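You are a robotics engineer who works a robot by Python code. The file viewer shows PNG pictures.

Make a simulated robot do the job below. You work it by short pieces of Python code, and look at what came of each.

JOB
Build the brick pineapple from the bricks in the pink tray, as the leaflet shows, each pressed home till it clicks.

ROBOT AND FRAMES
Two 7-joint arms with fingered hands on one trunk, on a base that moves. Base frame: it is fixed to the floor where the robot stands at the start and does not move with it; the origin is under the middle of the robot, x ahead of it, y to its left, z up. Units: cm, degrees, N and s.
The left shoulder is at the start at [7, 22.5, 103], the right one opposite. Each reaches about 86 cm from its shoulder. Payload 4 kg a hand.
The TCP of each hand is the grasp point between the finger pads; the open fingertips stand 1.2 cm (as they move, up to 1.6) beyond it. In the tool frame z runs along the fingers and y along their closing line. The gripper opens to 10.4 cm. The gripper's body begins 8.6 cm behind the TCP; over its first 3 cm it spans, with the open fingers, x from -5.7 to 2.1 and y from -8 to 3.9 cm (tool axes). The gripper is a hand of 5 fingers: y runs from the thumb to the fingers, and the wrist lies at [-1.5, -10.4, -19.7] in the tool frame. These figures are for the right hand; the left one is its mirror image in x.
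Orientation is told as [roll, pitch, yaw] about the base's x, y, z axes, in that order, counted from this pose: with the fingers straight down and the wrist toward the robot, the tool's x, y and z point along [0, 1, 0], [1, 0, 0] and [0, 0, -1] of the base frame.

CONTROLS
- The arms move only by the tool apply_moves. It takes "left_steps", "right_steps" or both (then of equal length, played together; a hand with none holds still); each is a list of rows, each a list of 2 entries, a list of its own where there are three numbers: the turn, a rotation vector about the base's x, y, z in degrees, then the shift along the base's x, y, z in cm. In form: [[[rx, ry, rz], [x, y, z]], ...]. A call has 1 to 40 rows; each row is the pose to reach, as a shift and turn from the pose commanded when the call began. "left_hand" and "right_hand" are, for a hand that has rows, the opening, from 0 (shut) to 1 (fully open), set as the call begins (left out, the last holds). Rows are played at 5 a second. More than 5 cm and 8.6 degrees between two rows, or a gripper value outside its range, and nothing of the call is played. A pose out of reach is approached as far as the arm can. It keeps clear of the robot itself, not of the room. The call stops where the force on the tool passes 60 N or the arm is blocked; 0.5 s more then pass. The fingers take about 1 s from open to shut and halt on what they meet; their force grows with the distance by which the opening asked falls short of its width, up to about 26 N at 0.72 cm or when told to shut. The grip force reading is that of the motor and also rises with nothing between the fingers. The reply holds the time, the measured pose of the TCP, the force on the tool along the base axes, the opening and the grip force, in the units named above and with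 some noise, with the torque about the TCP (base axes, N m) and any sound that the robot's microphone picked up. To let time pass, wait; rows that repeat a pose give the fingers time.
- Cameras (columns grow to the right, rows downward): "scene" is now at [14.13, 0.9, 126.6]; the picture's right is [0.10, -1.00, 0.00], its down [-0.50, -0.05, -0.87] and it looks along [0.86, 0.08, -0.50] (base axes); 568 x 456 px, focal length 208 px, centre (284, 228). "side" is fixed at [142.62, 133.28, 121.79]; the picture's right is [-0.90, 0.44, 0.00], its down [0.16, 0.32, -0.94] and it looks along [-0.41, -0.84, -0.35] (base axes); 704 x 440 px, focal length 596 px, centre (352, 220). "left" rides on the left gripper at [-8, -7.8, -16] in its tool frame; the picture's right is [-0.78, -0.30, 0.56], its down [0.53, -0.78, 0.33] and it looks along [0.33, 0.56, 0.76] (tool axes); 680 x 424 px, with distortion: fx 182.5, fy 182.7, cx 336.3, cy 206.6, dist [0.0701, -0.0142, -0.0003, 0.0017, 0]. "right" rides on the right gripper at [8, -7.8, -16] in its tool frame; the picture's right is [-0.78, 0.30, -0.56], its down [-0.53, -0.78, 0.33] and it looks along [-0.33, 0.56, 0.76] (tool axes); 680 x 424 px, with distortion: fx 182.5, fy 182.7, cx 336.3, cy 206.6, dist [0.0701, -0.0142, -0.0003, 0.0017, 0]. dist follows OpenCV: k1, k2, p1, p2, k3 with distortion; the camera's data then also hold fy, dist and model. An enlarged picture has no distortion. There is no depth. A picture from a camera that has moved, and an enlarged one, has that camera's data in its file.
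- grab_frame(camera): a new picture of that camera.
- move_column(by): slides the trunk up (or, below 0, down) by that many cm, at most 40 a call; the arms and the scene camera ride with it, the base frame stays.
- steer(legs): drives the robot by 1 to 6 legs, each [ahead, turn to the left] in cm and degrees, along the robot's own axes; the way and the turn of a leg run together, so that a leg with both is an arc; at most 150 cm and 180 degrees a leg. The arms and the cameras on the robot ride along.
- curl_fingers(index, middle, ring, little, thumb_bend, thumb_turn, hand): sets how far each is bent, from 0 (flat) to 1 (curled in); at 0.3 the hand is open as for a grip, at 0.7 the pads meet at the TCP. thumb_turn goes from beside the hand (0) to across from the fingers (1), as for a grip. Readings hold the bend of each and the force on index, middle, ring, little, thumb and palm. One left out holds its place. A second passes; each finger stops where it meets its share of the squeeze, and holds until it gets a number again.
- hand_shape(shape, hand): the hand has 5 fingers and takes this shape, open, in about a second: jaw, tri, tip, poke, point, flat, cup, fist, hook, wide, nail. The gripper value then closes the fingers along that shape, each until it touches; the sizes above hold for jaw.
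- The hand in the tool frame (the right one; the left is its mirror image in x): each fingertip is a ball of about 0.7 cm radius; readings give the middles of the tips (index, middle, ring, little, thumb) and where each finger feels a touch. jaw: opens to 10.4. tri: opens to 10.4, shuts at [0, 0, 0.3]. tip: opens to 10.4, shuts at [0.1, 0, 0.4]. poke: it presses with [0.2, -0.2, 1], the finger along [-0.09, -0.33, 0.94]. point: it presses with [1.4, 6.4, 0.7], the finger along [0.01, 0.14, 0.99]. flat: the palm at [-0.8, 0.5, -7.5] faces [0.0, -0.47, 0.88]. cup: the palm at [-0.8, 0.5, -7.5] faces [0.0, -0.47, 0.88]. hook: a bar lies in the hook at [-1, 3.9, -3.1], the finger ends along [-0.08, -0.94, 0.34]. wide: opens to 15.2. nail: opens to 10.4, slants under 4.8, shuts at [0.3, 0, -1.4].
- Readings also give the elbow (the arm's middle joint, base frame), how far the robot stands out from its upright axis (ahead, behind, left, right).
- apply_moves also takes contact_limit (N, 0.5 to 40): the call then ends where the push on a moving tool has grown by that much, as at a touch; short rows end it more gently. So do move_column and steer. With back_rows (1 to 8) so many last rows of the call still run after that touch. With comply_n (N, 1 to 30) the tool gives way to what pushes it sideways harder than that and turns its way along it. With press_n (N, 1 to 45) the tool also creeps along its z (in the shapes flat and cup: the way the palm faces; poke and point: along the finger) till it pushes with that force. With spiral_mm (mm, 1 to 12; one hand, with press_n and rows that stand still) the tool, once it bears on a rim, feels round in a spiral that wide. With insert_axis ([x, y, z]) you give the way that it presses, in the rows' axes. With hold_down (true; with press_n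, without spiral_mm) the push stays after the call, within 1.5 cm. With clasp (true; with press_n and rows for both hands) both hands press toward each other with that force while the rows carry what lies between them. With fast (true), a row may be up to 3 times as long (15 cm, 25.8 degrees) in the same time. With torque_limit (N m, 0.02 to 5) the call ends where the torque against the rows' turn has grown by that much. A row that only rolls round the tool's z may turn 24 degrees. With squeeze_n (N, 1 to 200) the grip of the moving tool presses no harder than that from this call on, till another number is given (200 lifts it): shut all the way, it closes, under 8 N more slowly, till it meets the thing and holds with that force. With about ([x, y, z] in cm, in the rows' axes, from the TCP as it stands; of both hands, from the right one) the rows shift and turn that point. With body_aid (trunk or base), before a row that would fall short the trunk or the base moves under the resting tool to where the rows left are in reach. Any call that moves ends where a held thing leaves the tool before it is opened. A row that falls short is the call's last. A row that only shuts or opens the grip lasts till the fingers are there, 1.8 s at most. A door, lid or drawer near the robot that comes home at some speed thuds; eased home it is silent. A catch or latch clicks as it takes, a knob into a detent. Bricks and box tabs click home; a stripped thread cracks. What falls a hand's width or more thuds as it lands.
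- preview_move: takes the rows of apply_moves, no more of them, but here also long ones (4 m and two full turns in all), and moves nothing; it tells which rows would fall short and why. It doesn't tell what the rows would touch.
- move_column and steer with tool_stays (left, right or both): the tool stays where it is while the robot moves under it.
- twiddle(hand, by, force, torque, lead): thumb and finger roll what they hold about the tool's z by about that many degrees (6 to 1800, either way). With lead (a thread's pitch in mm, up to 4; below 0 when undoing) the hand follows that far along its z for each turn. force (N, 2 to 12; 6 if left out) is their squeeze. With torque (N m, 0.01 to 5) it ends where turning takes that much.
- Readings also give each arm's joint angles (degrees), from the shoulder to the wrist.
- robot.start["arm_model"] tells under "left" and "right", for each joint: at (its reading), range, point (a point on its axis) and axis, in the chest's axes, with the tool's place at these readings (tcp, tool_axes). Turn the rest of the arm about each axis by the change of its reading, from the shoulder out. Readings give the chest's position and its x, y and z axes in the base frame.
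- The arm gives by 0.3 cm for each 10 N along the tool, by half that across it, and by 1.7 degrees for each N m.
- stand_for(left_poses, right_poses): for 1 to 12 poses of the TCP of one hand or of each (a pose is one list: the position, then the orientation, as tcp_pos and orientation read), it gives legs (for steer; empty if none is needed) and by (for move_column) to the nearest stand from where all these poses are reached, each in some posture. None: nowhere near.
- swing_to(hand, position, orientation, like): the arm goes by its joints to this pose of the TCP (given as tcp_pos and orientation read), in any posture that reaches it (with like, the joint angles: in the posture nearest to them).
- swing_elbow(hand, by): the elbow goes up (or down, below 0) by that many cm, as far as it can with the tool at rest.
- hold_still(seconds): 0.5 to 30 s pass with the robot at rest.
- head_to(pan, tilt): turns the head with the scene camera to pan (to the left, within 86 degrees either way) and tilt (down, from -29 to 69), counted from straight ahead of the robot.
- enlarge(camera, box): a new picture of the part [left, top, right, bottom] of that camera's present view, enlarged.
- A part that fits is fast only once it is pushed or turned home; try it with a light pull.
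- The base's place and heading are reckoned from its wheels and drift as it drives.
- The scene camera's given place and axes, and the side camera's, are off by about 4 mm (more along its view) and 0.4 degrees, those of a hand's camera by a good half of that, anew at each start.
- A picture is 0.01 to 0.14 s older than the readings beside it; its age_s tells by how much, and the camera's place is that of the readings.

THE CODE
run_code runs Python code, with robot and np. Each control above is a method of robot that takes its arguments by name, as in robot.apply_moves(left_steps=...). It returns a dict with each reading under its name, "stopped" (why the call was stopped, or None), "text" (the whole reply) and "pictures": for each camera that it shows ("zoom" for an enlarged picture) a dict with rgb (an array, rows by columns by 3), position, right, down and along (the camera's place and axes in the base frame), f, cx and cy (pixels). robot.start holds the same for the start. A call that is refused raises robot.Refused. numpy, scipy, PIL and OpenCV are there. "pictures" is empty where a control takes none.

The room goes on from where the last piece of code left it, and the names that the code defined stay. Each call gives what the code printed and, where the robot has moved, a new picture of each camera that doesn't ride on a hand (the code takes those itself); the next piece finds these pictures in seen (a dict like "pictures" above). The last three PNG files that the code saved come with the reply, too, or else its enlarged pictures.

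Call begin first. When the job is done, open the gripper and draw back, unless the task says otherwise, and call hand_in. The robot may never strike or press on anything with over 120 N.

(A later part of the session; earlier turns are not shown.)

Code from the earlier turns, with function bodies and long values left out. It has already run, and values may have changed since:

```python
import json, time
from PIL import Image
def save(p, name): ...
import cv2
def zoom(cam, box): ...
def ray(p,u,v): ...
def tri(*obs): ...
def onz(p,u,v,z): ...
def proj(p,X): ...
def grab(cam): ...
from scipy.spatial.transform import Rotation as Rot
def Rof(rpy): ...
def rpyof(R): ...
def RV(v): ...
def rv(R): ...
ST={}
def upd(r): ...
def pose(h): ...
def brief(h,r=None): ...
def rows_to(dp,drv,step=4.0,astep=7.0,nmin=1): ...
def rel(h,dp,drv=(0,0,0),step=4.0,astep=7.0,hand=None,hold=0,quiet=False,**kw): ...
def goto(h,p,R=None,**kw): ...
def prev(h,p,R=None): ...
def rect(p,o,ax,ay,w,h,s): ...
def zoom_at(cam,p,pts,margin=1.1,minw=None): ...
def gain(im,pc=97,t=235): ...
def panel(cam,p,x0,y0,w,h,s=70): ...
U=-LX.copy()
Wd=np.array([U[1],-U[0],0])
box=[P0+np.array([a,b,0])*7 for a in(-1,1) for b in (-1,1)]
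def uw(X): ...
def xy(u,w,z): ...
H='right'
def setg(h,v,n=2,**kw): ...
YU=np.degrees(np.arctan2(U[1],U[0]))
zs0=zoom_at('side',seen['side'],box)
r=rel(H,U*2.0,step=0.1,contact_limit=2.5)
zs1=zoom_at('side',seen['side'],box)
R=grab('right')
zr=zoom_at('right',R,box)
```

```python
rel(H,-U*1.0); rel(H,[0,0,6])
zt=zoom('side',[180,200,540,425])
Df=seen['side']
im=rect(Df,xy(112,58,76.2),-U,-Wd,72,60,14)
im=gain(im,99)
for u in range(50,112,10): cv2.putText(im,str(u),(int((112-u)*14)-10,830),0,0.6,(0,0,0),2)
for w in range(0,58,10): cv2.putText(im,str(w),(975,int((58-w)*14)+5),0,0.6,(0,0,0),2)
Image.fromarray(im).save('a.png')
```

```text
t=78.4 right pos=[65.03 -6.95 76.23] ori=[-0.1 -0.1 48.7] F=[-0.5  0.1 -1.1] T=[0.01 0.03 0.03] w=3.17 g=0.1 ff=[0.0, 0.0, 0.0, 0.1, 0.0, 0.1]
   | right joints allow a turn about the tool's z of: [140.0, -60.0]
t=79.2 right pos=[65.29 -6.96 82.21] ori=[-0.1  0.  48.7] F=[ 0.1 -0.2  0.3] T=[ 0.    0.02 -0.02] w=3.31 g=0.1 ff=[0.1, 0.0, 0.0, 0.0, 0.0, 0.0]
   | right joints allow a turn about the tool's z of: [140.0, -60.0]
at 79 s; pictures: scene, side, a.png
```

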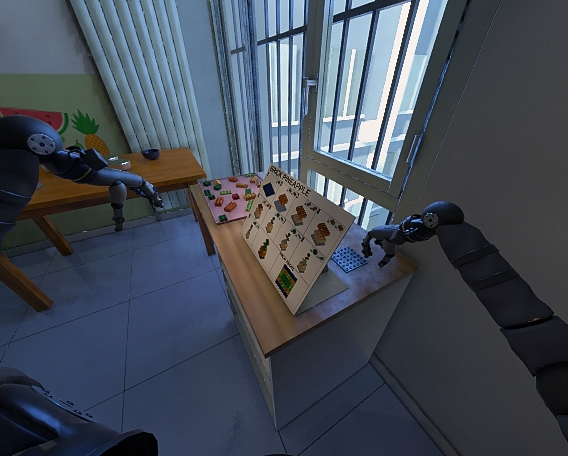

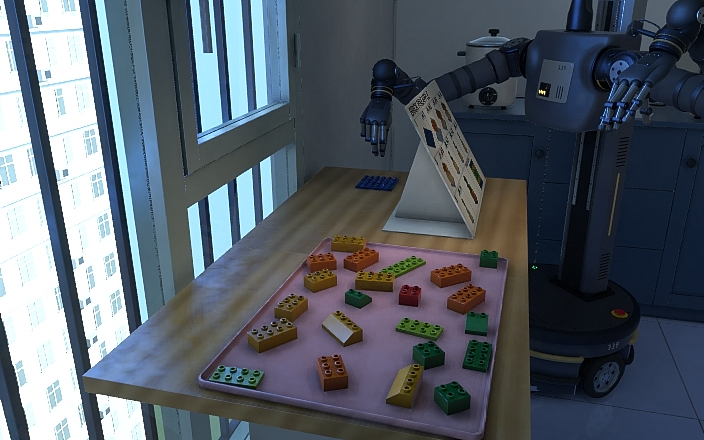

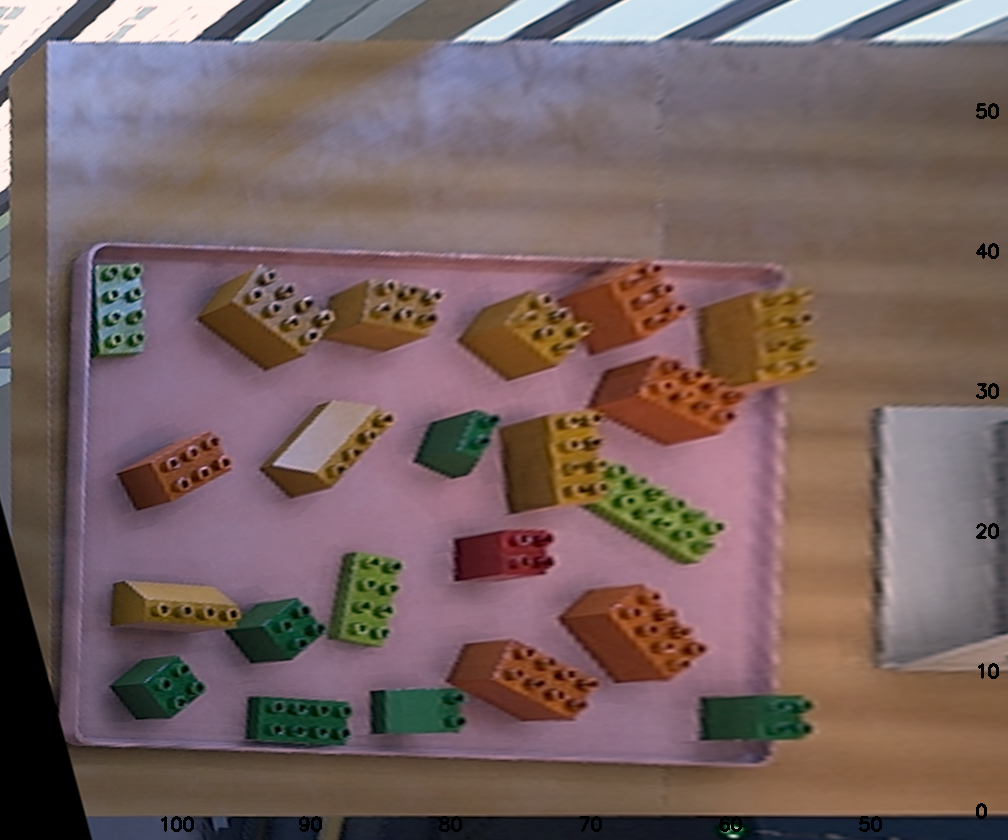

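```python
goto(H,xy(2,42,79),Rof([0,0,YU]))
R=grab('right')
Pc=xy(14,38.1,76.05)
zr=zoom_at('right',R,[Pc+U*a*5.2+Wd*b*5.2 for a in(-1,1) for b in(-1,1)],1.0); save(zr,'a.png')
print({k:v for k,v in zr.items() if k!='rgb'})
np.set_printoptions(precision=4)
print(zr['right'],zr['down'],zr['along'],zr['position'],ST['right_tcp_pos'],ST['right_orientation'])
np.set_printoptions(precision=2)
Image.fromarray(gain(rect(zr,Pc+U*6-Wd*6,Wd,-U,12,12,80),99.5)).save('b.png')
```

```text
t=80.1 right pos=[ 65.09 -11.49  79.17] ori=[ 0.  -0.1 48.7] F=[-0.2 -0.3  0. ] T=[-0.01  0.02  0.  ] w=3.31 g=0.0 ff=[0.1, 0.0, 0.1, 0.0, 0.0, 0.0]
   | right joints allow a turn about the tool's z of: [150.0, -60.0]
{'position': array([ 53.91, -12.14,  95.14]), 'right': array([ 0.78, -0.29,  0.56]), 'down': array([-0.11, -0.94, -0.33]), 'along': array([ 0.62,  0.2 , -0.76]), 'f': 870.0, 'cx': 424.7, 'cy': 427.7, 'age_s': 0.119}
[ 0.7773 -0.2908  0.5579] [-0.1105 -0.9361 -0.334 ] [ 0.6193  0.198  -0.7598] [ 53.91 -12.14  95.14] [65.09, -11.49, 79.17] [0.0, -0.1, 48.7]
at 80 s; pictures: scene, side, a.png, b.png
```

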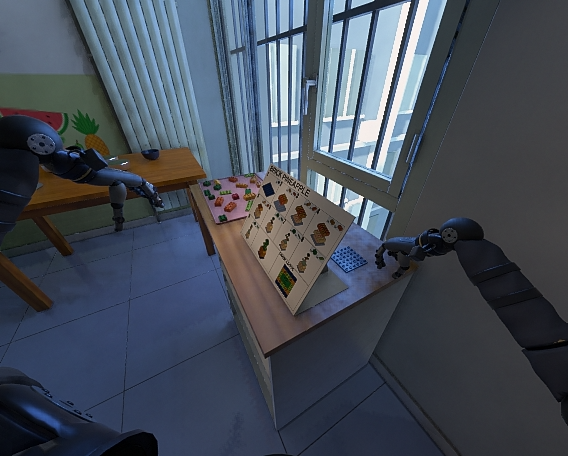

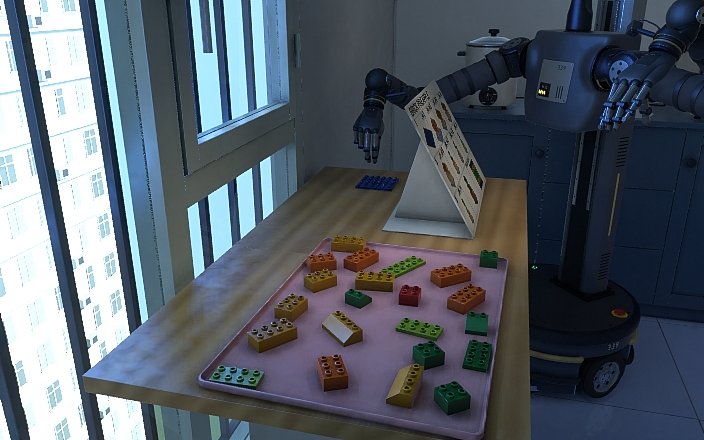

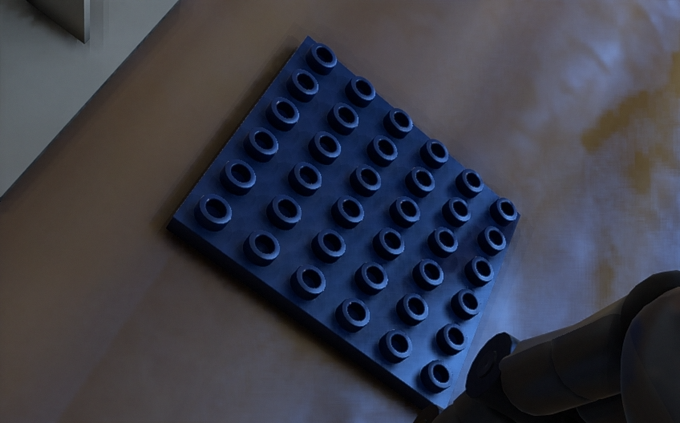

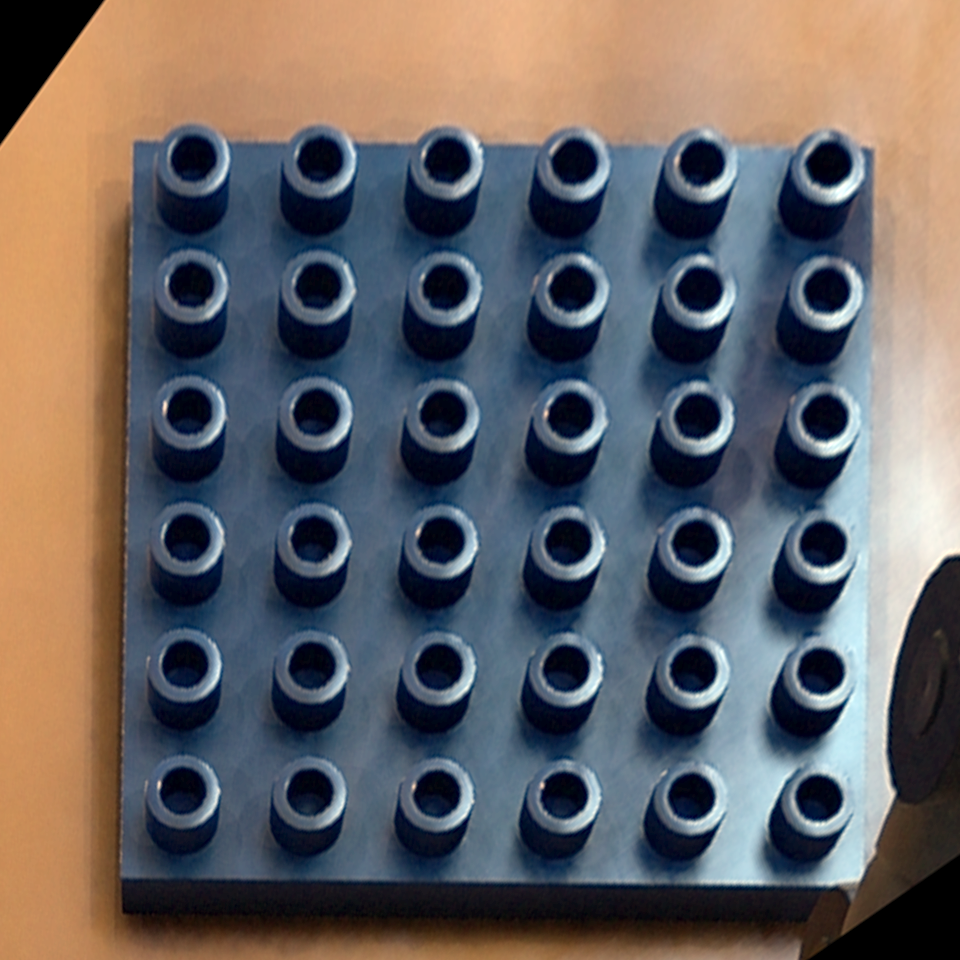

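```python
src=r'''
from scipy.ndimage import map_coordinates, gaussian_filter
GEO=dict(ro=0.465,ri=0.28,sh=0.40,bh=1.92,ph=0.62,gap=0.02,lip=0.55)
def Tm(R,p):
    T=np.eye(4);T[:3,:3]=R;T[:3,3]=p;return T
def Tz(x,y,z,yaw): return Tm(RV([0,0,yaw]),[x,y,z])
def tf(T,P): return np.asarray(P)@T[:3,:3].T+T[:3,3]
inv=np.linalg.inv
def desc(T):
    return np.r_[T[:3,3],Rot.from_matrix(T[:3,:3]).as_euler('xyz',degrees=True)]
class Part:
    def __init__(s,nx,ny,kind='brick',col='y'):
        s.nx,s.ny,s.kind,s.col=nx,ny,kind,col; s.build()
    def build(s):
        G=GEO; a=s.nx*.8-G['gap']; b=s.ny*.8-G['gap']; h=G['ph'] if s.kind=='plate' else G['bh']; s.a,s.b,s.h=a,b,h
        prof=[(-b,0),(b,0),(b,h),(-b,h)] if s.kind!='slope' else [(-b,0),(b,0),(b,G['lip']),(0,h),(-b,h)]
        s.studs=np.array([[(i-(s.nx-1)/2)*1.6,(j-(s.ny-1)/2)*1.6,h] for i in range(s.nx) for j in range(s.ny) if not(s.kind=='slope' and j==1)])
        N=[[1,0,0],[-1,0,0]];D=[a,a];E=[]
        for k in range(len(prof)):
            p,q=np.array(prof[k]),np.array(prof[(k+1)%len(prof)]); t=q-p; n=np.array([t[1],-t[0]])/np.linalg.norm(t)
            N.append([0,*n]);D.append(n@p)
            E+=[([-a,*p],[a,*p]),([a,*p],[a,*q]),([-a,*p],[-a,*q])]
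        s.N=np.array(N,float);s.D=np.array(D,float)
        P=[];Tn=[];K=[];O=[]
        for p,q in E:
            p=np.array(p,float);q=np.array(q,float);Ln=np.linalg.norm(q-p);n=max(2,int(Ln/0.16))
            for t in np.linspace(0.12/Ln,1-0.12/Ln,n): P.append(p+(q-p)*t);Tn.append((q-p)/Ln);K.append(0 if (p[2]>0 or q[2]>0) else 3);O.append([0,0,0])
        for c in s.studs:
            for k,rr,n in((1,G['ro'],14),(2,G['ri'],12)):
                for an in np.arange(n)*2*np.pi/n:
                    e=np.array([np.cos(an),np.sin(an),0]);P.append(c+e*rr+[0,0,G['sh']]);Tn.append([-e[1],e[0],0]);K.append(k);O.append(e)
        s.P=np.array(P);s.Tn=np.array(Tn,float);s.K=np.array(K);s.O=np.array(O,float)
        s.corners=np.array([[x,y,z] for x in(-a,a) for y in(-b,b) for z in(0,h+G['sh'])])
    def hits(s,o,X,eps=0.03):
        d=X-o; Ln=np.linalg.norm(d,axis=1); d=d/Ln[:,None]
        den=d@s.N.T; num=(s.D-0.012)-o@s.N.T
        with np.errstate(divide='ignore',invalid='ignore'):
            t=num/den
        t0=np.where(den<0,t,-1e9).max(1); t1=np.where(den>0,t,1e9).min(1)
        hit=(t0<t1)&(t0<Ln-eps)&(t1>0)
        r=GEO['ro']-0.01
        with np.errstate(divide='ignore',invalid='ignore'):
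            ta=(s.h-o[2])/d[:,2]; tb=(s.h+GEO['sh']-0.01-o[2])/d[:,2]
        lo=np.minimum(ta,tb); hi=np.minimum(np.maximum(ta,tb),Ln-eps)
        oc=s.studs[:,:2]-o[:2]; dd=(d[:,:2]**2).sum(1)+1e-12
        tc=np.clip((d[:,:2]@oc.T)/dd[:,None],lo[:,None],np.maximum(hi,lo)[:,None])
        dist=np.linalg.norm(tc[...,None]*d[:,None,:2]-oc[None],axis=2)
        return hit|((dist<r).any(1)&(hi>lo))
def prep(p):
    if '_im' not in p:
        im=np.asarray(p['rgb']).astype(np.float32)
        im=np.log(im+18.)
        p['_im']=np.stack([gaussian_filter(im[...,c],0.7) for c in range(3)])
    return p['_im']
def capsule_hit(o,X,caps):
    hit=np.zeros(len(X),bool); d=X-o; Ln=np.linalg.norm(d,axis=1); d=d/Ln[:,None]
    for c,r in caps:
        t=np.clip(d@(c-o),0,Ln); hit|=np.linalg.norm(o+d*t[:,None]-c,axis=1)<r
    return hit
def visible(p,body,T,occ=()):
    o=np.array(p['position'],float); out=[]
    allp=[(pt,T@Tl) for pt,Tl in body]+list(occ); Hh,Ww=p['rgb'].shape[:2]
    for pt,Tl in body:
        Tw=T@Tl; X=tf(Tw,pt.P); uv=proj(p,X)
        ok=(uv[:,0]>5)&(uv[:,0]<Ww-5)&(uv[:,1]>5)&(uv[:,1]<Hh-5)&((X-o)@p['along']>1)
        for q,Tq in allp:
            if not ok.any(): break
            Ti=inv(Tq); idx=np.where(ok)[0]; ok[idx[q.hits(tf(Ti,o),tf(Ti,X[idx]))]]=False
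        if p.get('caps'): ok&=~capsule_hit(o,X,p['caps'])
        if p.get('mask') is not None:
            ok&=~p['mask'][np.clip(uv[:,1].astype(int),0,Hh-1),np.clip(uv[:,0].astype(int),0,Ww-1)]
        out.append((tf(Tl,pt.P[ok]),pt.Tn[ok]@Tl[:3,:3].T,pt.K[ok],pt.O[ok]@Tl[:3,:3].T))
    return [np.concatenate([x[i] for x in out]) for i in range(4)]
def search(p,T,P,Tn,K,O,rng):
    im=prep(p); X=tf(T,P); uv=proj(p,X); t=proj(p,X+0.02*Tn@T[:3,:3].T)-uv; t/=np.linalg.norm(t,axis=1)[:,None]+1e-12
    n=np.stack([-t[:,1],t[:,0]],1)
    od=proj(p,X+0.02*O@T[:3,:3].T)-uv; n*=np.where((od*n).sum(1)<0,-1,1)[:,None]
    ss=np.arange(-rng-1,rng+1.01,0.5)
    prof=0
    for dt in(-1,0,1):
        q=uv[:,None]+n[:,None]*ss[None,:,None]+t[:,None]*dt-0.5
        prof=prof+np.stack([map_coordinates(im[c],[q[...,1],q[...,0]],order=1,mode='nearest') for c in range(3)],-1)/3
    g=prof[:,2:]-prof[:,:-2]; s2=ss[1:-1]
    mag=np.sqrt((g**2).mean(-1))
    mag=np.where((K==2)[:,None],np.maximum(g.mean(-1),0),mag)
    pk=np.zeros_like(mag,bool); pk[:,1:-1]=(mag[:,1:-1]>=mag[:,:-2])&(mag[:,1:-1]>mag[:,2:])
    sc=np.where(pk,np.sqrt(mag)*np.exp(-0.5*(s2/(0.9*rng))**2),0); i=np.clip(sc.argmax(1),1,len(s2)-2); ar=np.arange(len(i))
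    a,b,c=mag[ar,i-1],mag[ar,i],mag[ar,i+1]
    off=s2[i]+0.5*np.clip(0.5*(a-c)/(a-2*b+c-1e-9),-1,1)
    w=np.clip((b-0.015)/0.08,0,1)*(sc.max(1)>0)*np.array([1.,0.6,1.,0.5])[K]
    return uv+n*off[:,None],n,w
def step(T,x):
    return T@Tm(RV(x[3:]),x[:3])
def fit(ps,body,T,sig=(9,9,9,30,30,30),rngs=(10,7,5,3,2,2),occ=(),Tprior=None):
    if isinstance(ps,dict): ps=[ps]
    if isinstance(body,Part): body=[(body,np.eye(4))]
    Tp=T.copy() if Tprior is None else Tprior; sig=np.array(sig,float)
    for k,rng in enumerate(rngs):
        if k in (0,2,4): vis=[visible(p,body,T,occ) for p in ps]
        obs=[search(p,T,*v,rng) if len(v[0]) else None for p,v in zip(ps,vis)]
        def res(T): return np.concatenate([((proj(p,tf(T,v[0]))-o[0])*o[1]).sum(1) for p,v,o in zip(ps,vis,obs) if o is not None])
        w0=np.concatenate([o[2] for o in obs if o is not None])
        for it in range(4):
            r=res(T); J=np.stack([(res(step(T,np.eye(6)[j]*1e-3))-r)/1e-3 for j in range(6)],1)
            c=max(0.6,rng*0.3); w=w0/(1+(r/c)**2)/9.
            Dp=inv(Tp)@T; e=np.r_[Dp[:3,3],rv(Dp[:3,:3])]
            A=J.T@(J*w[:,None])+np.diag(1/sig**2); T=step(T,-np.linalg.solve(A,J.T@(w*r)+e/sig**2))
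    r=res(T); inl=(np.abs(r)<1.0)&(w0>0.15)
    return T,dict(n=len(r),inl=round(float(inl.mean()),2),rms=round(float(np.sqrt((r[inl]**2).mean())),2),sd=np.sqrt(np.diag(inv(A))),r=r,w=w0,vis=vis,obs=obs,A=A)
def overlay(p,items,scale=2,crop=True,g=True):
    im=np.asarray(p['rgb']).astype(np.uint8)
    if g: im=(255*np.clip(im/max(60,np.percentile(im,99.5)),0,1)**0.65).astype(np.uint8)
    im=cv2.resize(im,None,fx=scale,fy=scale,interpolation=cv2.INTER_CUBIC); U_=[]
    items=[([(b,np.eye(4))] if isinstance(b,Part) else b,T) for b,T in items]
    for i,(body,T) in enumerate(items):
        occ=[(pt,T2@Tl) for j,(b2,T2) in enumerate(items) if j!=i for pt,Tl in b2]
        v=visible(p,body,T,occ)
        if len(v[0])==0: continue
        uv=proj(p,tf(T,v[0]))*scale; U_.append(uv)
        for x,y in uv: cv2.circle(im,(int((x-.5)*8),int((y-.5)*8)),8,[(255,0,255),(0,255,255),(255,255,255)][i%3],-1,cv2.LINE_AA,3)
    if crop and U_:
        uv=np.concatenate(U_); lo=np.maximum(uv.min(0)-40,0).astype(int); hi=(uv.max(0)+40).astype(int); im=im[lo[1]:hi[1],lo[0]:hi[0]]
    return im
def tile(ims,name='a.png',maxw=1500):
    rows=[[]];wd=0
    for im in ims:
        if wd+im.shape[1]>maxw and rows[-1]: rows.append([]);wd=0
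        rows[-1].append(im);wd+=im.shape[1]
    rs=[np.hstack([np.pad(i,((0,max(j.shape[0] for j in r)-i.shape[0]),(0,0),(0,0))) for i in r]) for r in rows]
    Wm=max(r.shape[1] for r in rs)
    Image.fromarray(np.vstack([np.pad(r,((0,0),(0,Wm-r.shape[1]),(0,0))) for r in rs])).save(name)
'''
open('vis.py','w').write(src); exec(src)
PL=Part(6,6,'plate','b')
c=Pc+U*(6-483/80)+Wd*(-6+506/80)
T=Tz(c[0],c[1],75.05,YU-0.8)
t0=time.time(); Tpl,inf=fit(zr,PL,T); print(time.time()-t0,desc(Tpl),inf['n'],inf['inl'],inf['rms'],inf['sd'])
K=inf['vis'][0][2]
for k in range(4): print(k,np.median(inf['r'][K==k]),inf['r'][K==k].std())
tile([overlay(zr,[(PL,Tpl)],3)])
```

```text
0.21978449821472168 [70.5   0.09 74.9  -0.33  0.18 47.8 ] 1211 0.92 0.37 [0.04 0.01 0.03 0.17 0.15 0.11]
0 0.3444529131862067 0.6538144229121461
1 0.034556050885757854 0.4529239666993211
2 -0.13132623363092089 0.33869639960371567
3 0.06380668369434381 0.5443301181894303
at 80 s; pictures: a.png
```

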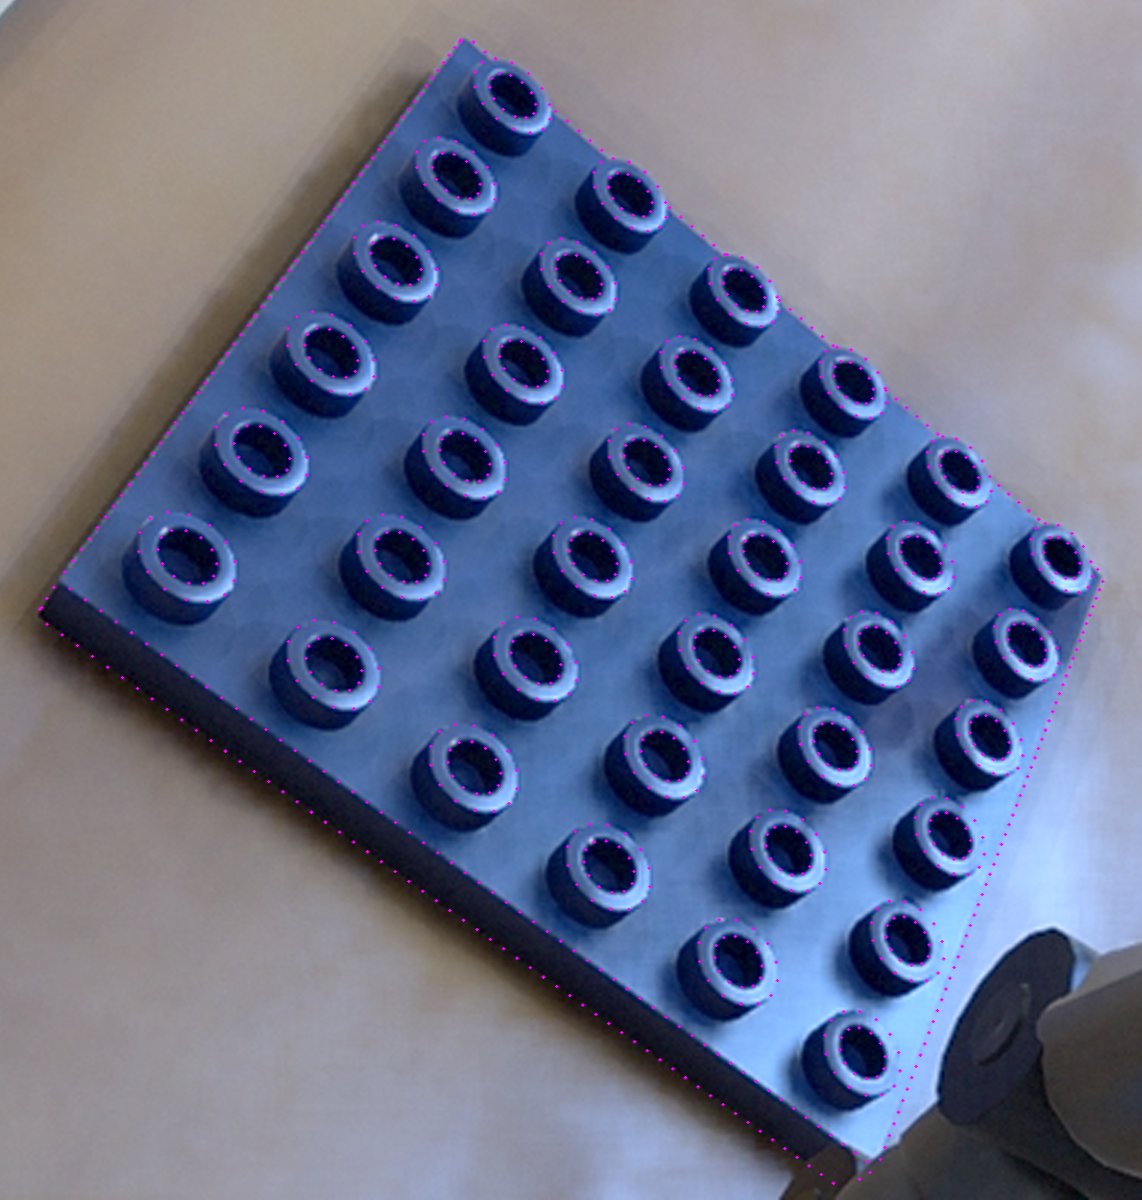

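```python
for sh in (0.36,0.40,0.44,0.46,0.48):
    for ph in (0.6,0.64):
        GEO['sh']=sh;GEO['ph']=ph;PL.build(); T,inf=fit(zr,PL,Tpl,rngs=(3,2,2)); K=inf['vis'][0][2]
        print(sh,ph,inf['inl'],inf['rms'],[round(float(np.median(np.abs(inf['r'][K==k]))),2) for k in range(4)],desc(T))
PLATE_HOME=Tpl.copy()
setg(H,1.0)
goto(H,[70.5,0.09,78.5],Rof([0,0,47.8]),step=2,contact_limit=5)
R=grab('right'); save(R,'a.png')
zr=zoom_at('right',R,[Pc+U*a*6+Wd*b*5.2 for a in(-1,1) for b in(-1,1)],1.0); save(zr,'b.png')
print(ST['right_fingertips'])
```

```text
0.36 0.6 0.85 0.41 [0.83, 0.2, 0.23, 1.1] [70.5   0.09 74.96 -0.33  0.13 47.8 ]
0.36 0.64 0.88 0.4 [0.85, 0.19, 0.23, 0.31] [70.5   0.09 74.92 -0.33  0.13 47.8 ]
0.4 0.6 0.92 0.38 [0.48, 0.19, 0.26, 0.45] [70.5   0.09 74.92 -0.33  0.18 47.8 ]
0.4 0.64 0.93 0.38 [0.51, 0.2, 0.26, 0.37] [70.51  0.1  74.87 -0.33  0.18 47.8 ]
0.44 0.6 0.96 0.38 [0.47, 0.3, 0.28, 0.26] [70.53  0.11 74.86 -0.34  0.19 47.8 ]
0.44 0.64 0.95 0.4 [0.41, 0.32, 0.28, 0.82] [70.53  0.11 74.81 -0.34  0.19 47.8 ]
0.46 0.6 0.96 0.43 [0.69, 0.33, 0.26, 0.45] [70.53  0.11 74.84 -0.34  0.17 47.79]
0.46 0.64 0.93 0.43 [0.7, 0.33, 0.26, 1.21] [70.53  0.11 74.8  -0.34  0.16 47.79]
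0.48 0.6 0.89 0.41 [0.81, 0.32, 0.24, 0.91] [70.52  0.11 74.82 -0.36  0.16 47.79]
0.48 0.64 0.87 0.39 [0.81, 0.31, 0.24, 1.66] [70.52  0.11 74.78 -0.36  0.16 47.79]
t=87.1 right pos=[70.62  0.35 78.4 ] ori=[ 0.2  0.  48. ] F=[-0.1  0.2  0.7] T=[-0.01  0.02  0.01] w=10.17 g=0.1 ff=[0.0, 0.0, 0.0, 0.0, 0.1, 0.0]
   | right joints allow a turn about the tool's z of: [100.0, -20.0]
[[0.93, 5.9, 0.37], [-0.88, 5.86, 0.45], [-2.49, -0.7, -5.5], [-3.71, -0.82, -6.22], [0.02, -5.86, 0.13]]
at 87 s; pictures: scene, side, a.png, b.png
```

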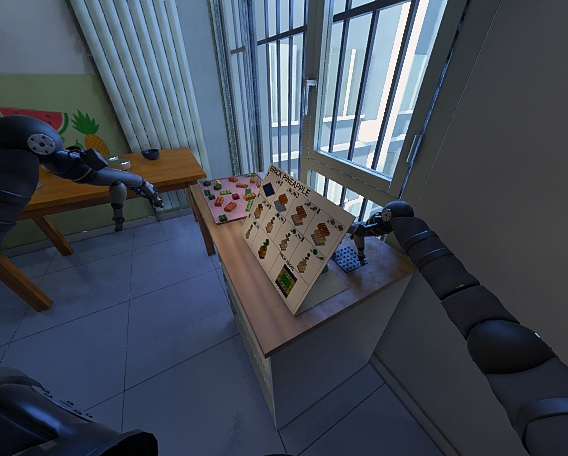

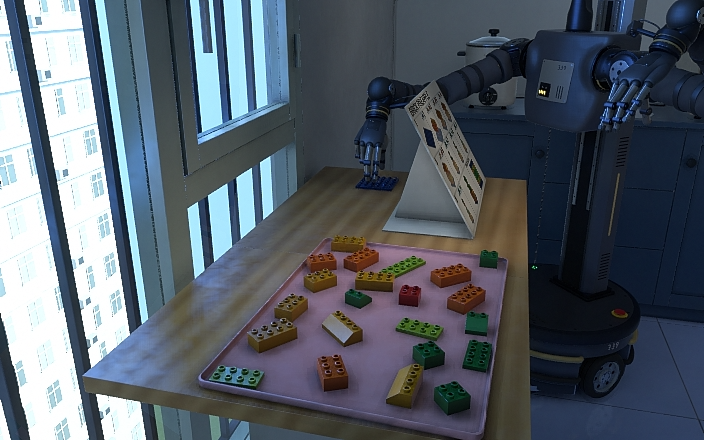

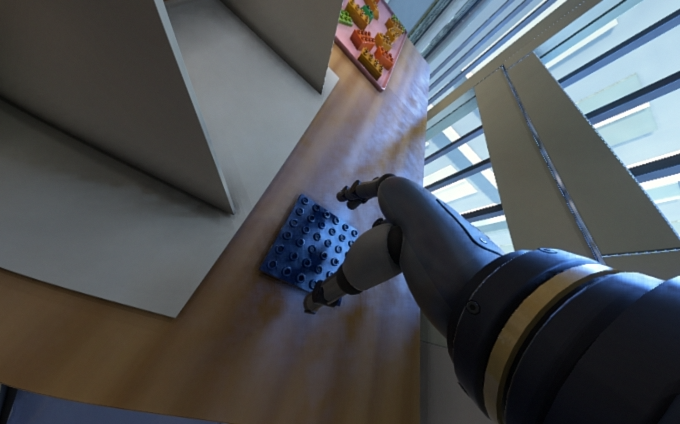

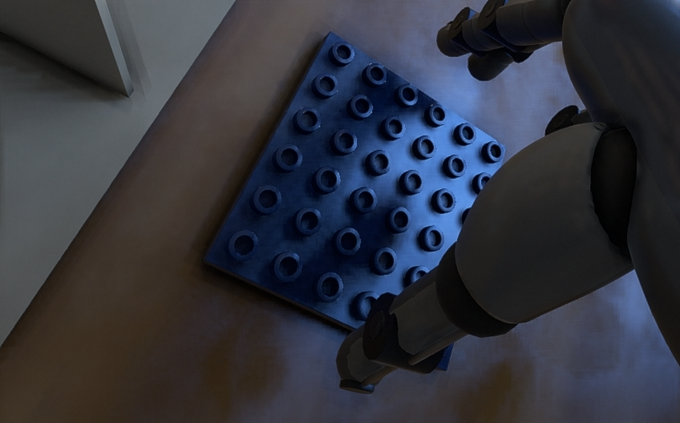

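```python
GEO['sh']=0.425;GEO['ph']=0.62;PL.build()
def TCP(h): p,R=pose(h); return Tm(R,p)
T,inf=fit(zr,PL,Tpl,sig=(1,1,.3,1,1,5)); print(desc(T),inf['inl'],inf['rms'])
d=T[:3,3]-pose(H)[0]; print(d)
rel(H,[d[0],d[1],-1.0])
r=rel(H,[0,0,-1.6],step=0.1,contact_limit=2)
print(ST.get('right_touch'))
R=grab('right'); zr=zoom_at('right',R,[Pc+U*a*6+Wd*b*5.2 for a in(-1,1) for b in(-1,1)],1.0)
T2,inf=fit(zr,PL,T,sig=(1,1,.3,1,1,5)); print(desc(T2),inf['inl'],inf['rms'],tf(inv(TCP(H)),T2[:3,3]))
tile([overlay(zr,[(PL,T2)],2,False)])
```

```text
[70.65  0.3  74.87 -0.46  0.09 47.86] 0.71 0.37
[ 0.03 -0.05 -3.53]
t=87.7 right pos=[70.56  0.13 77.36] ori=[ 0.2  0.1 48. ] F=[0.  0.4 0. ] T=[ 0.02 -0.01  0.04] w=10.17 g=0.1 ff=[0.1, 0.1, 0.0, 0.1, 0.0, 0.1]
   | right joints allow a turn about the tool's z of: [100.0, -20.0]
t=91.6 right pos=[70.64  0.15 76.17] ori=[ 0.2 -0.2 48. ] F=[-0.1 -1.3  2.5] T=[ 0.03 -0.07 -0.04] w=10.18 g=0.0 ff=[0.1, 1.7, 0.0, 0.0, 0.1, 0.0] STOP: stopped in row 16 (right hand): the force on the tool changed by as much as was asked; the commanded pose now lies on the row's line, as far along as the tool got
   | right joints allow a turn about the tool's z of: [100.0, -20.0]
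   | stopped in row 16 (right hand): the force on the tool changed by as much as was asked; the commanded pose now lies on the row's line, as far along as the tool got
[None, [-1.15, 6.38, 1.18], None, None, None]
[70.46  0.13 74.95 -0.42 -0.08 47.78] 0.7 0.37 [ 0.12 -0.14  1.22]
at 92 s; pictures: scene, side, a.png
```

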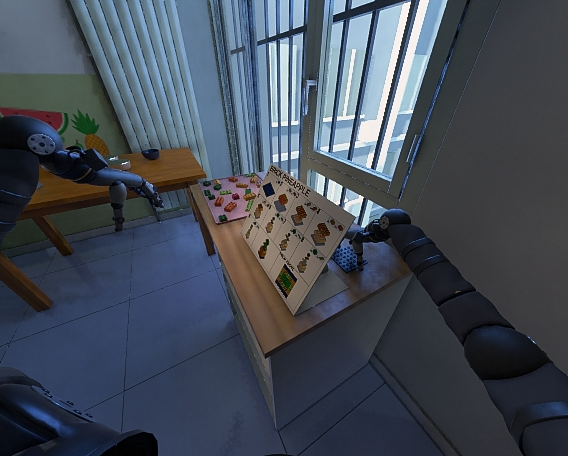

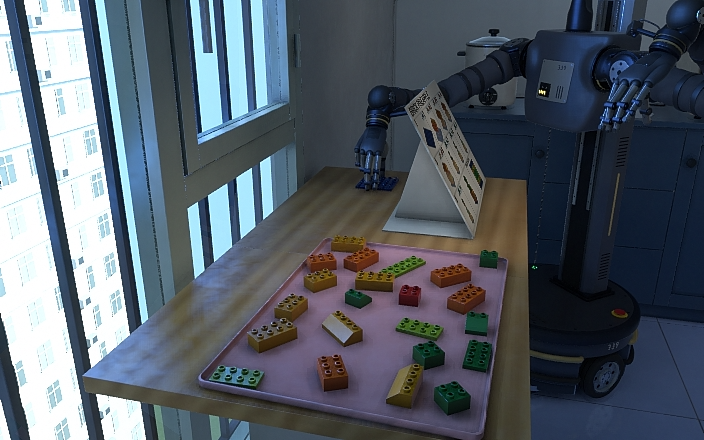

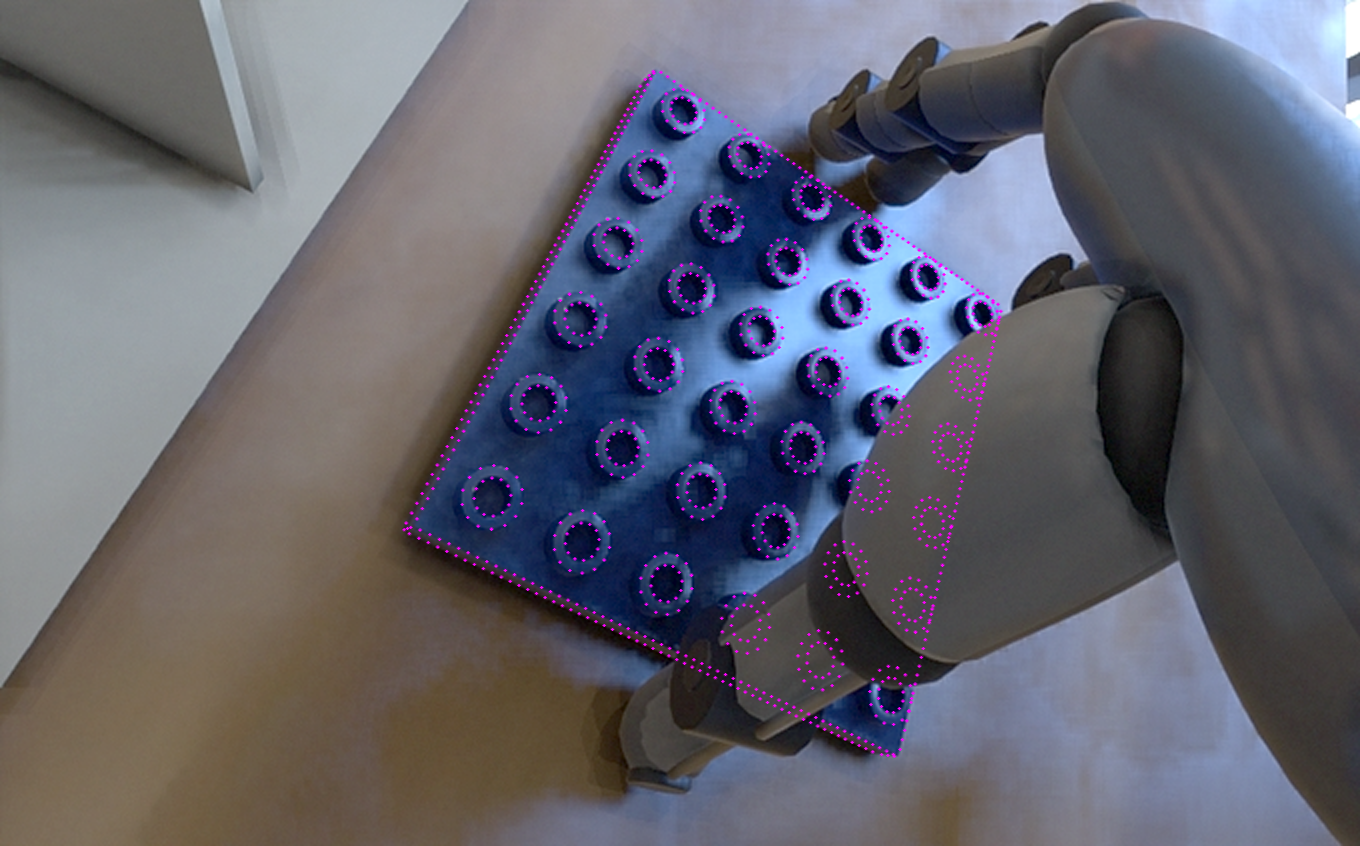

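```python
rel(H,[0,0,0.04],quiet=True)
r=setg(H,0.0,n=3,squeeze_n=10); brief(H,r); print(ST['right_fingertips'],ST.get('right_touch'))
r=rel(H,[0,0,2.0],step=0.5); print(ST['right_fingertips'],ST.get('right_touch'))
R=grab('right'); zr=zoom_at('right',R,[Pc+U*a*6+Wd*b*5.2+[0,0,2] for a in(-1,1) for b in(-1,1)],1.0)
T=T2.copy(); T[2,3]+=2
T3,inf=fit(zr,PL,T,sig=(1,1,1,5,5,5)); print(desc(T3),inf['inl'],inf['rms'],tf(inv(TCP(H)),T3[:3,3]))
zs=zoom_at('side',grab('side'),box)
tile([overlay(zr,[(PL,T3)],1,False),gain(zs['rgb'],99)])
```

```text
t=93.3 right pos=[70.5   0.24 76.29] ori=[ 0.3  0.  47.9] F=[-0.2 -0.8  1.3] T=[-0.01  0.03 -0.05] w=8.88 g=5.0 ff=[2.9, 1.9, 0.0, 0.0, 4.8, 0.0]
   | right joints allow a turn about the tool's z of: [100.0, -20.0]
[[0.97, 5.09, 0.38], [-0.76, 5.11, 0.37], [-2.52, -0.76, -5.86], [-3.61, -0.77, -6.5], [-0.02, -5.56, 0.33]] [[0.88, 4.52, 0.58], [-0.72, 4.56, 0.57], None, None, [0.05, -5.03, 0.55]]
t=94.6 right pos=[70.49 -0.01 77.49] ori=[ 0.3  0.1 47.9] F=[0.4 0.1 0.4] T=[ 0.02  0.01 -0.01] w=7.45 g=0.1 ff=[0.1, 0.0, 0.0, 0.0, 0.0, 0.0] STOP: stopped in row 4 (right hand): the held thing left the tool; the commanded pose is now the measured one
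   | right joints allow a turn about the tool's z of: [100.0, -20.0]
   | stopped in row 4 (right hand): the held thing left the tool; the commanded pose is now the measured one
[[0.84, 4.14, 0.37], [-0.92, 4.03, 0.35], [-2.51, -0.69, -5.61], [-3.6, -0.84, -6.19], [-0.12, -4.49, 0.37]] [[0.88, 4.52, 0.58], [-0.72, 4.56, 0.57], None, None, [0.05, -5.03, 0.55]]
[70.25  0.11 77.29 -3.4   4.23 47.64] 0.2 0.54 [ 0.26 -0.08  0.21]
at 95 s; pictures: scene, side, a.png
```

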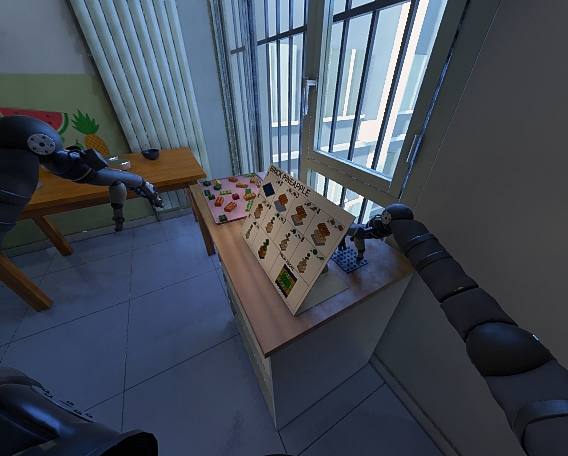

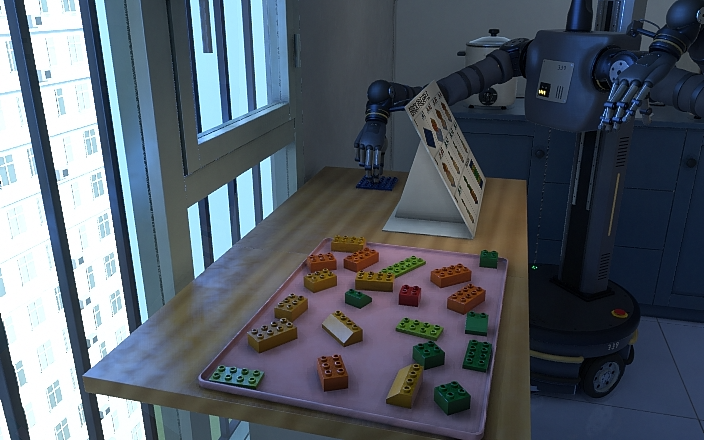

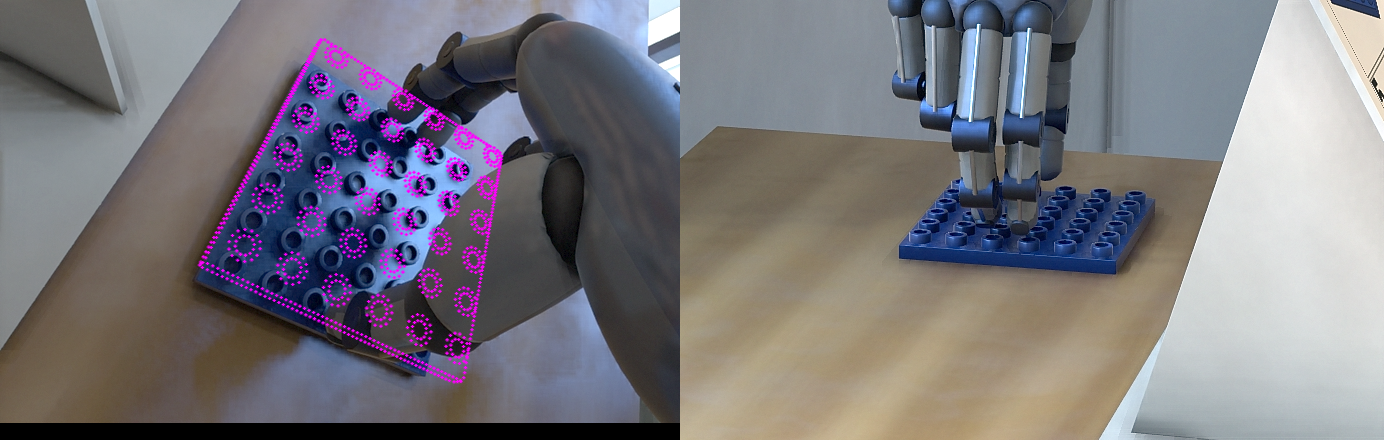

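```python
rel(H,[0,0,2.5],hand=0.7,squeeze_n=200)
goto(H,xy(-8,42,82),Rof([0,0,YU]))
goto(H,[42,-24,96],Rof([0,0,15]))
goto('left',[42,24,96],Rof([0,0,-15]))
r=upd(robot.move_column(by=20)); print(r['text'])
```

```text
t=97.7 right pos=[70.44  0.07 79.87] ori=[ 0.3  0.  47.9] F=[ 0.   0.4 -0.2] T=[-0.01  0.   -0.01] w=5.38 g=0.0 ff=[0.1, 0.0, 0.1, 0.1, 0.0, 0.0]
   | right joints allow a turn about the tool's z of: [100.0, -30.0]
t=99.5 right pos=[ 58.57 -18.81  82.33] ori=[-0.1 -0.2 48.7] F=[-0.6  0.2  0.7] T=[ 0.    0.01 -0.01] w=7.22 g=0.0 ff=[0.0, 0.1, 0.1, 0.1, 0.0, 0.0]
   | right joints allow a turn about the tool's z of: [190.0, -150.0]
t=101.2 right pos=[ 41.98 -24.02  95.95] ori=[ 0.1  0.1 14.6] F=[-0.4 -0.7  0.1] T=[ 0.01 -0.02  0.05] w=7.22 g=0.0 ff=[0.0, 0.0, 0.0, 0.0, 0.0, 0.0]
   | right joints allow a turn about the tool's z of: [140.0, -210.0]
t=103.8 left pos=[42.26 24.2  96.  ] ori=[ -0.2   0.2 -15. ] F=[-0.3 -0.5 -0.1] T=[-0.03 -0.01  0.  ] w=10.39 g=0.0 ff=[0.0, 0.0, 0.0, 0.0, 0.0, 0.1]
   | left joints allow a turn about the tool's z of: [210.0, -120.0]
t: 106.9
left_tcp_pos: [42.25, 24.07, 116.09]
left_orientation: [-0.2, 0.3, -15.0]
left_contact_force: [0.7, -0.6, 1.0]
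left_wrist_torque: [-0.02, 0.04, 0.02]
left_width: 10.39
left_gripper_force: 0.0
left_shape: jaw
left_bend: [0.3, 0.3, 0.3, 0.3, 0.3, 0.97]
left_finger forces: [0.1, 0.0, 0.1, 0.0, 0.1, 0.0]
left_fingertips: [[-0.64, 5.78, 0.26], [1.0, 5.86, 0.37], [2.84, 6.03, 0.04], [4.35, 5.71, -1.89], [0.04, -5.87, 0.25]]
left_joint angles: [-13.3, 116.5, 32.3, 132.9, 94.7, -56.4, 46.0]
left_elbow: [12.31, 51.77, 137.67]
right_tcp_pos: [42.09, -23.98, 115.71]
right_orientation: [0.0, 0.3, 14.9]
right_contact_force: [0.6, -0.3, 0.6]
right_wrist_torque: [0.02, 0.02, -0.03]
right_width: 7.22
right_gripper_force: 0.1
right_shape: tri
right_bend: [0.42, 0.42, 0.95, 0.96, 0.43, 0.99]
right_finger forces: [0.0, 0.0, 0.1, 0.1, 0.1, 0.0]
right_fingertips: [[0.77, 4.39, 0.41], [-0.89, 4.31, 0.47], [-2.51, -0.69, -5.61], [-3.6, -0.84, -6.19], [0.04, -4.4, 0.32]]
right_joint angles: [63.0, 61.5, -28.0, 133.9, 78.1, -101.3, 43.8]
right_elbow: [22.52, -51.26, 116.83]
trunk travel left (down, up): [-72.5, 21.5]
robot x, y, heading: [-0.25, -0.02, -0.2]
stands out: [50.2, 27.0, 59.4, 58.9]
chest position: [0.04, -0.01, 122.85]
chest axes: [[1.0, 0.0, -0.0004], [0.0, 1.0, 0.0], [0.0004, 0.0, 1.0]]
head pan, tilt: [20.0, 35.0]
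at 107 s; pictures: scene, side
```

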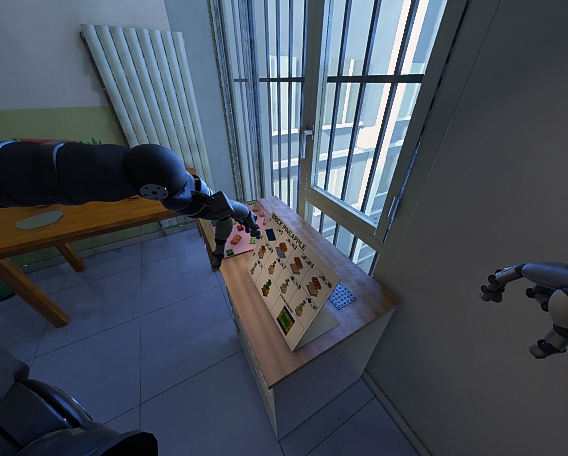

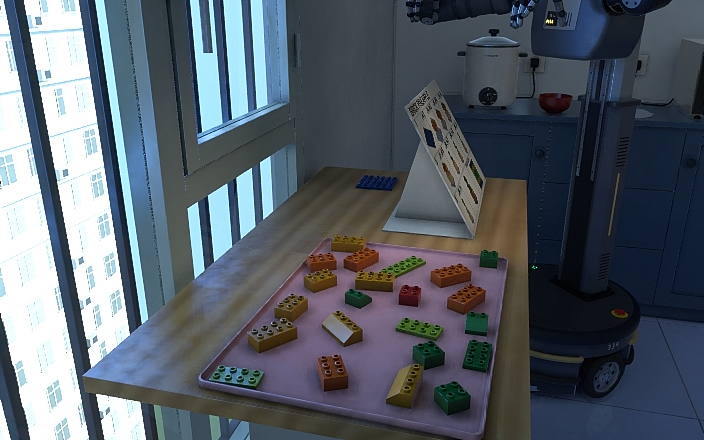

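```python
def base():
    x,y,hd=ST['robot x, y, heading']; return np.r_[uw([x,y,0])[:2],hd-YU]
r=upd(robot.steer(legs=[[0,114],[30,0],[0,-65]])); print(r['stopped'],base(),ST['robot x, y, heading'])
upd(robot.head_to(pan=0,tilt=45))
```

```text
None [-19.84 -42.35   0.94] [-12.66, 27.8, 49.7]
at 118 s; pictures: scene, side
```

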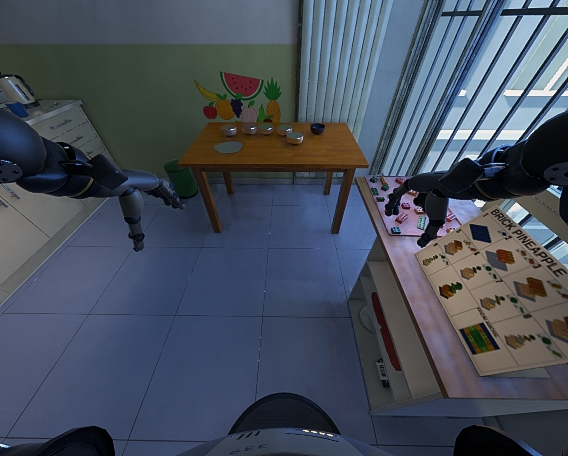

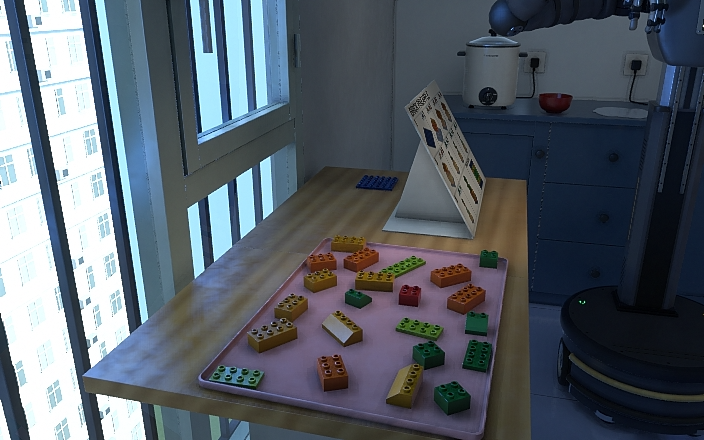

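```python
print(uw(onz(seen['scene'],441,394,75)),uw(onz(seen['scene'],355,177,75)))
r=upd(robot.steer(legs=[[0,-3],[99,0],[0,-88]])); print(r['stopped'],base(),ST['robot x, y, heading'])
upd(robot.head_to(pan=0,tilt=55))
```

```text
[ 1.81 -1.52 75.  ] [108.36  -0.53  75.  ]
None [ 76.15 -40.06 -90.16] [52.34, 98.47, -41.4]
at 129 s; pictures: scene, side
```

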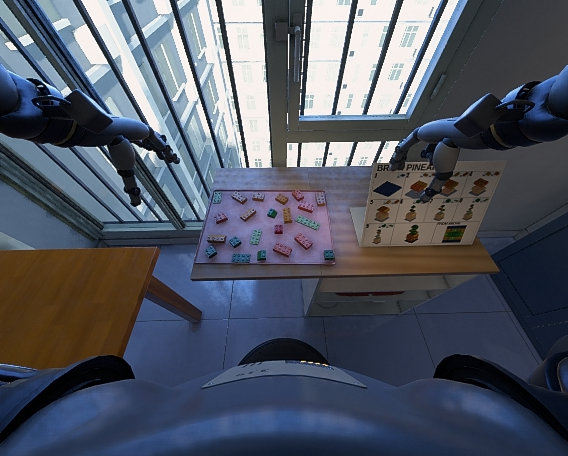

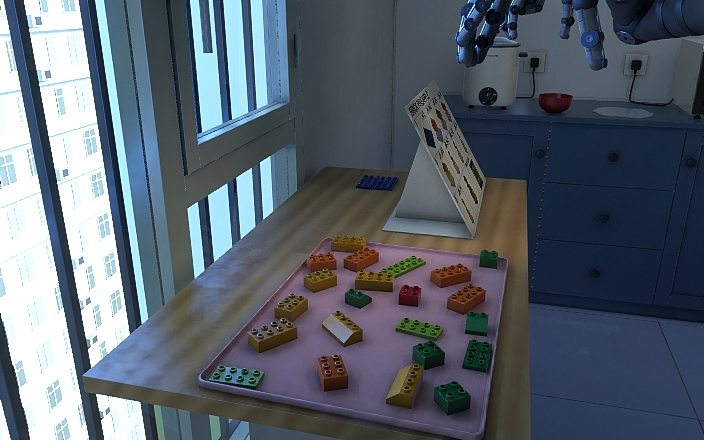

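```python
r=upd(robot.steer(legs=[[5,0]])); print(r['stopped'],base())
r=upd(robot.move_column(by=-8)); 
upd(robot.head_to(pan=3,tilt=60))
S=grab('scene')
print(uw(onz(S,191,279,75)))
def topview(p,u0=110,w0=44,wd=60,ht=44,z=77.4,s=22):
    im=gain(rect(p,xy(u0,w0,z),-U,-Wd,wd,ht,s),99.5)
    for u in range(int(u0-wd)//5*5+5,int(u0),5): cv2.putText(im,str(u),(int((u0-u)*s)-10,im.shape[0]-6),0,0.5,(0,0,0),2); cv2.line(im,(int((u0-u)*s),im.shape[0]-32),(int((u0-u)*s),im.shape[0]-22),(0,0,0),1)
    for w in range(int(w0-ht)//5*5+5,int(w0),5): cv2.putText(im,str(w),(im.shape[1]-28,int((w0-w)*s)+5),0,0.5,(0,0,0),2)
    return im
zt=zoom_at('scene',S,[xy(u,w,76) for u in(54,108) for w in(2,42)],1.0)
Image.fromarray(topview(zt)).save('a.png'); save(zt,'b.png')
brief('left');brief('right')
```

```text
None [ 76.39 -35.05 -89.86]
[104.36  -7.45  75.  ]
t=132.7 left pos=[103.93  85.53 108.01] ori=[  0.    0.3 -56.1] F=[0.5 0.8 0.7] T=[-0.04 -0.04  0.01] w=10.39 g=0.1 ff=[0.0, 0.1, 0.0, 0.0, 0.0, 0.1]
t=132.7 right pos=[ 72.02  49.74 107.81] ori=[  0.1   0.2 -26.2] F=[ 0.  -0.1 -0.5] T=[ 0.02 -0.01  0.05] w=7.22 g=0.1 ff=[0.0, 0.0, 0.0, 0.0, 0.1, 0.1]
at 133 s; pictures: scene, side, a.png, b.png
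```

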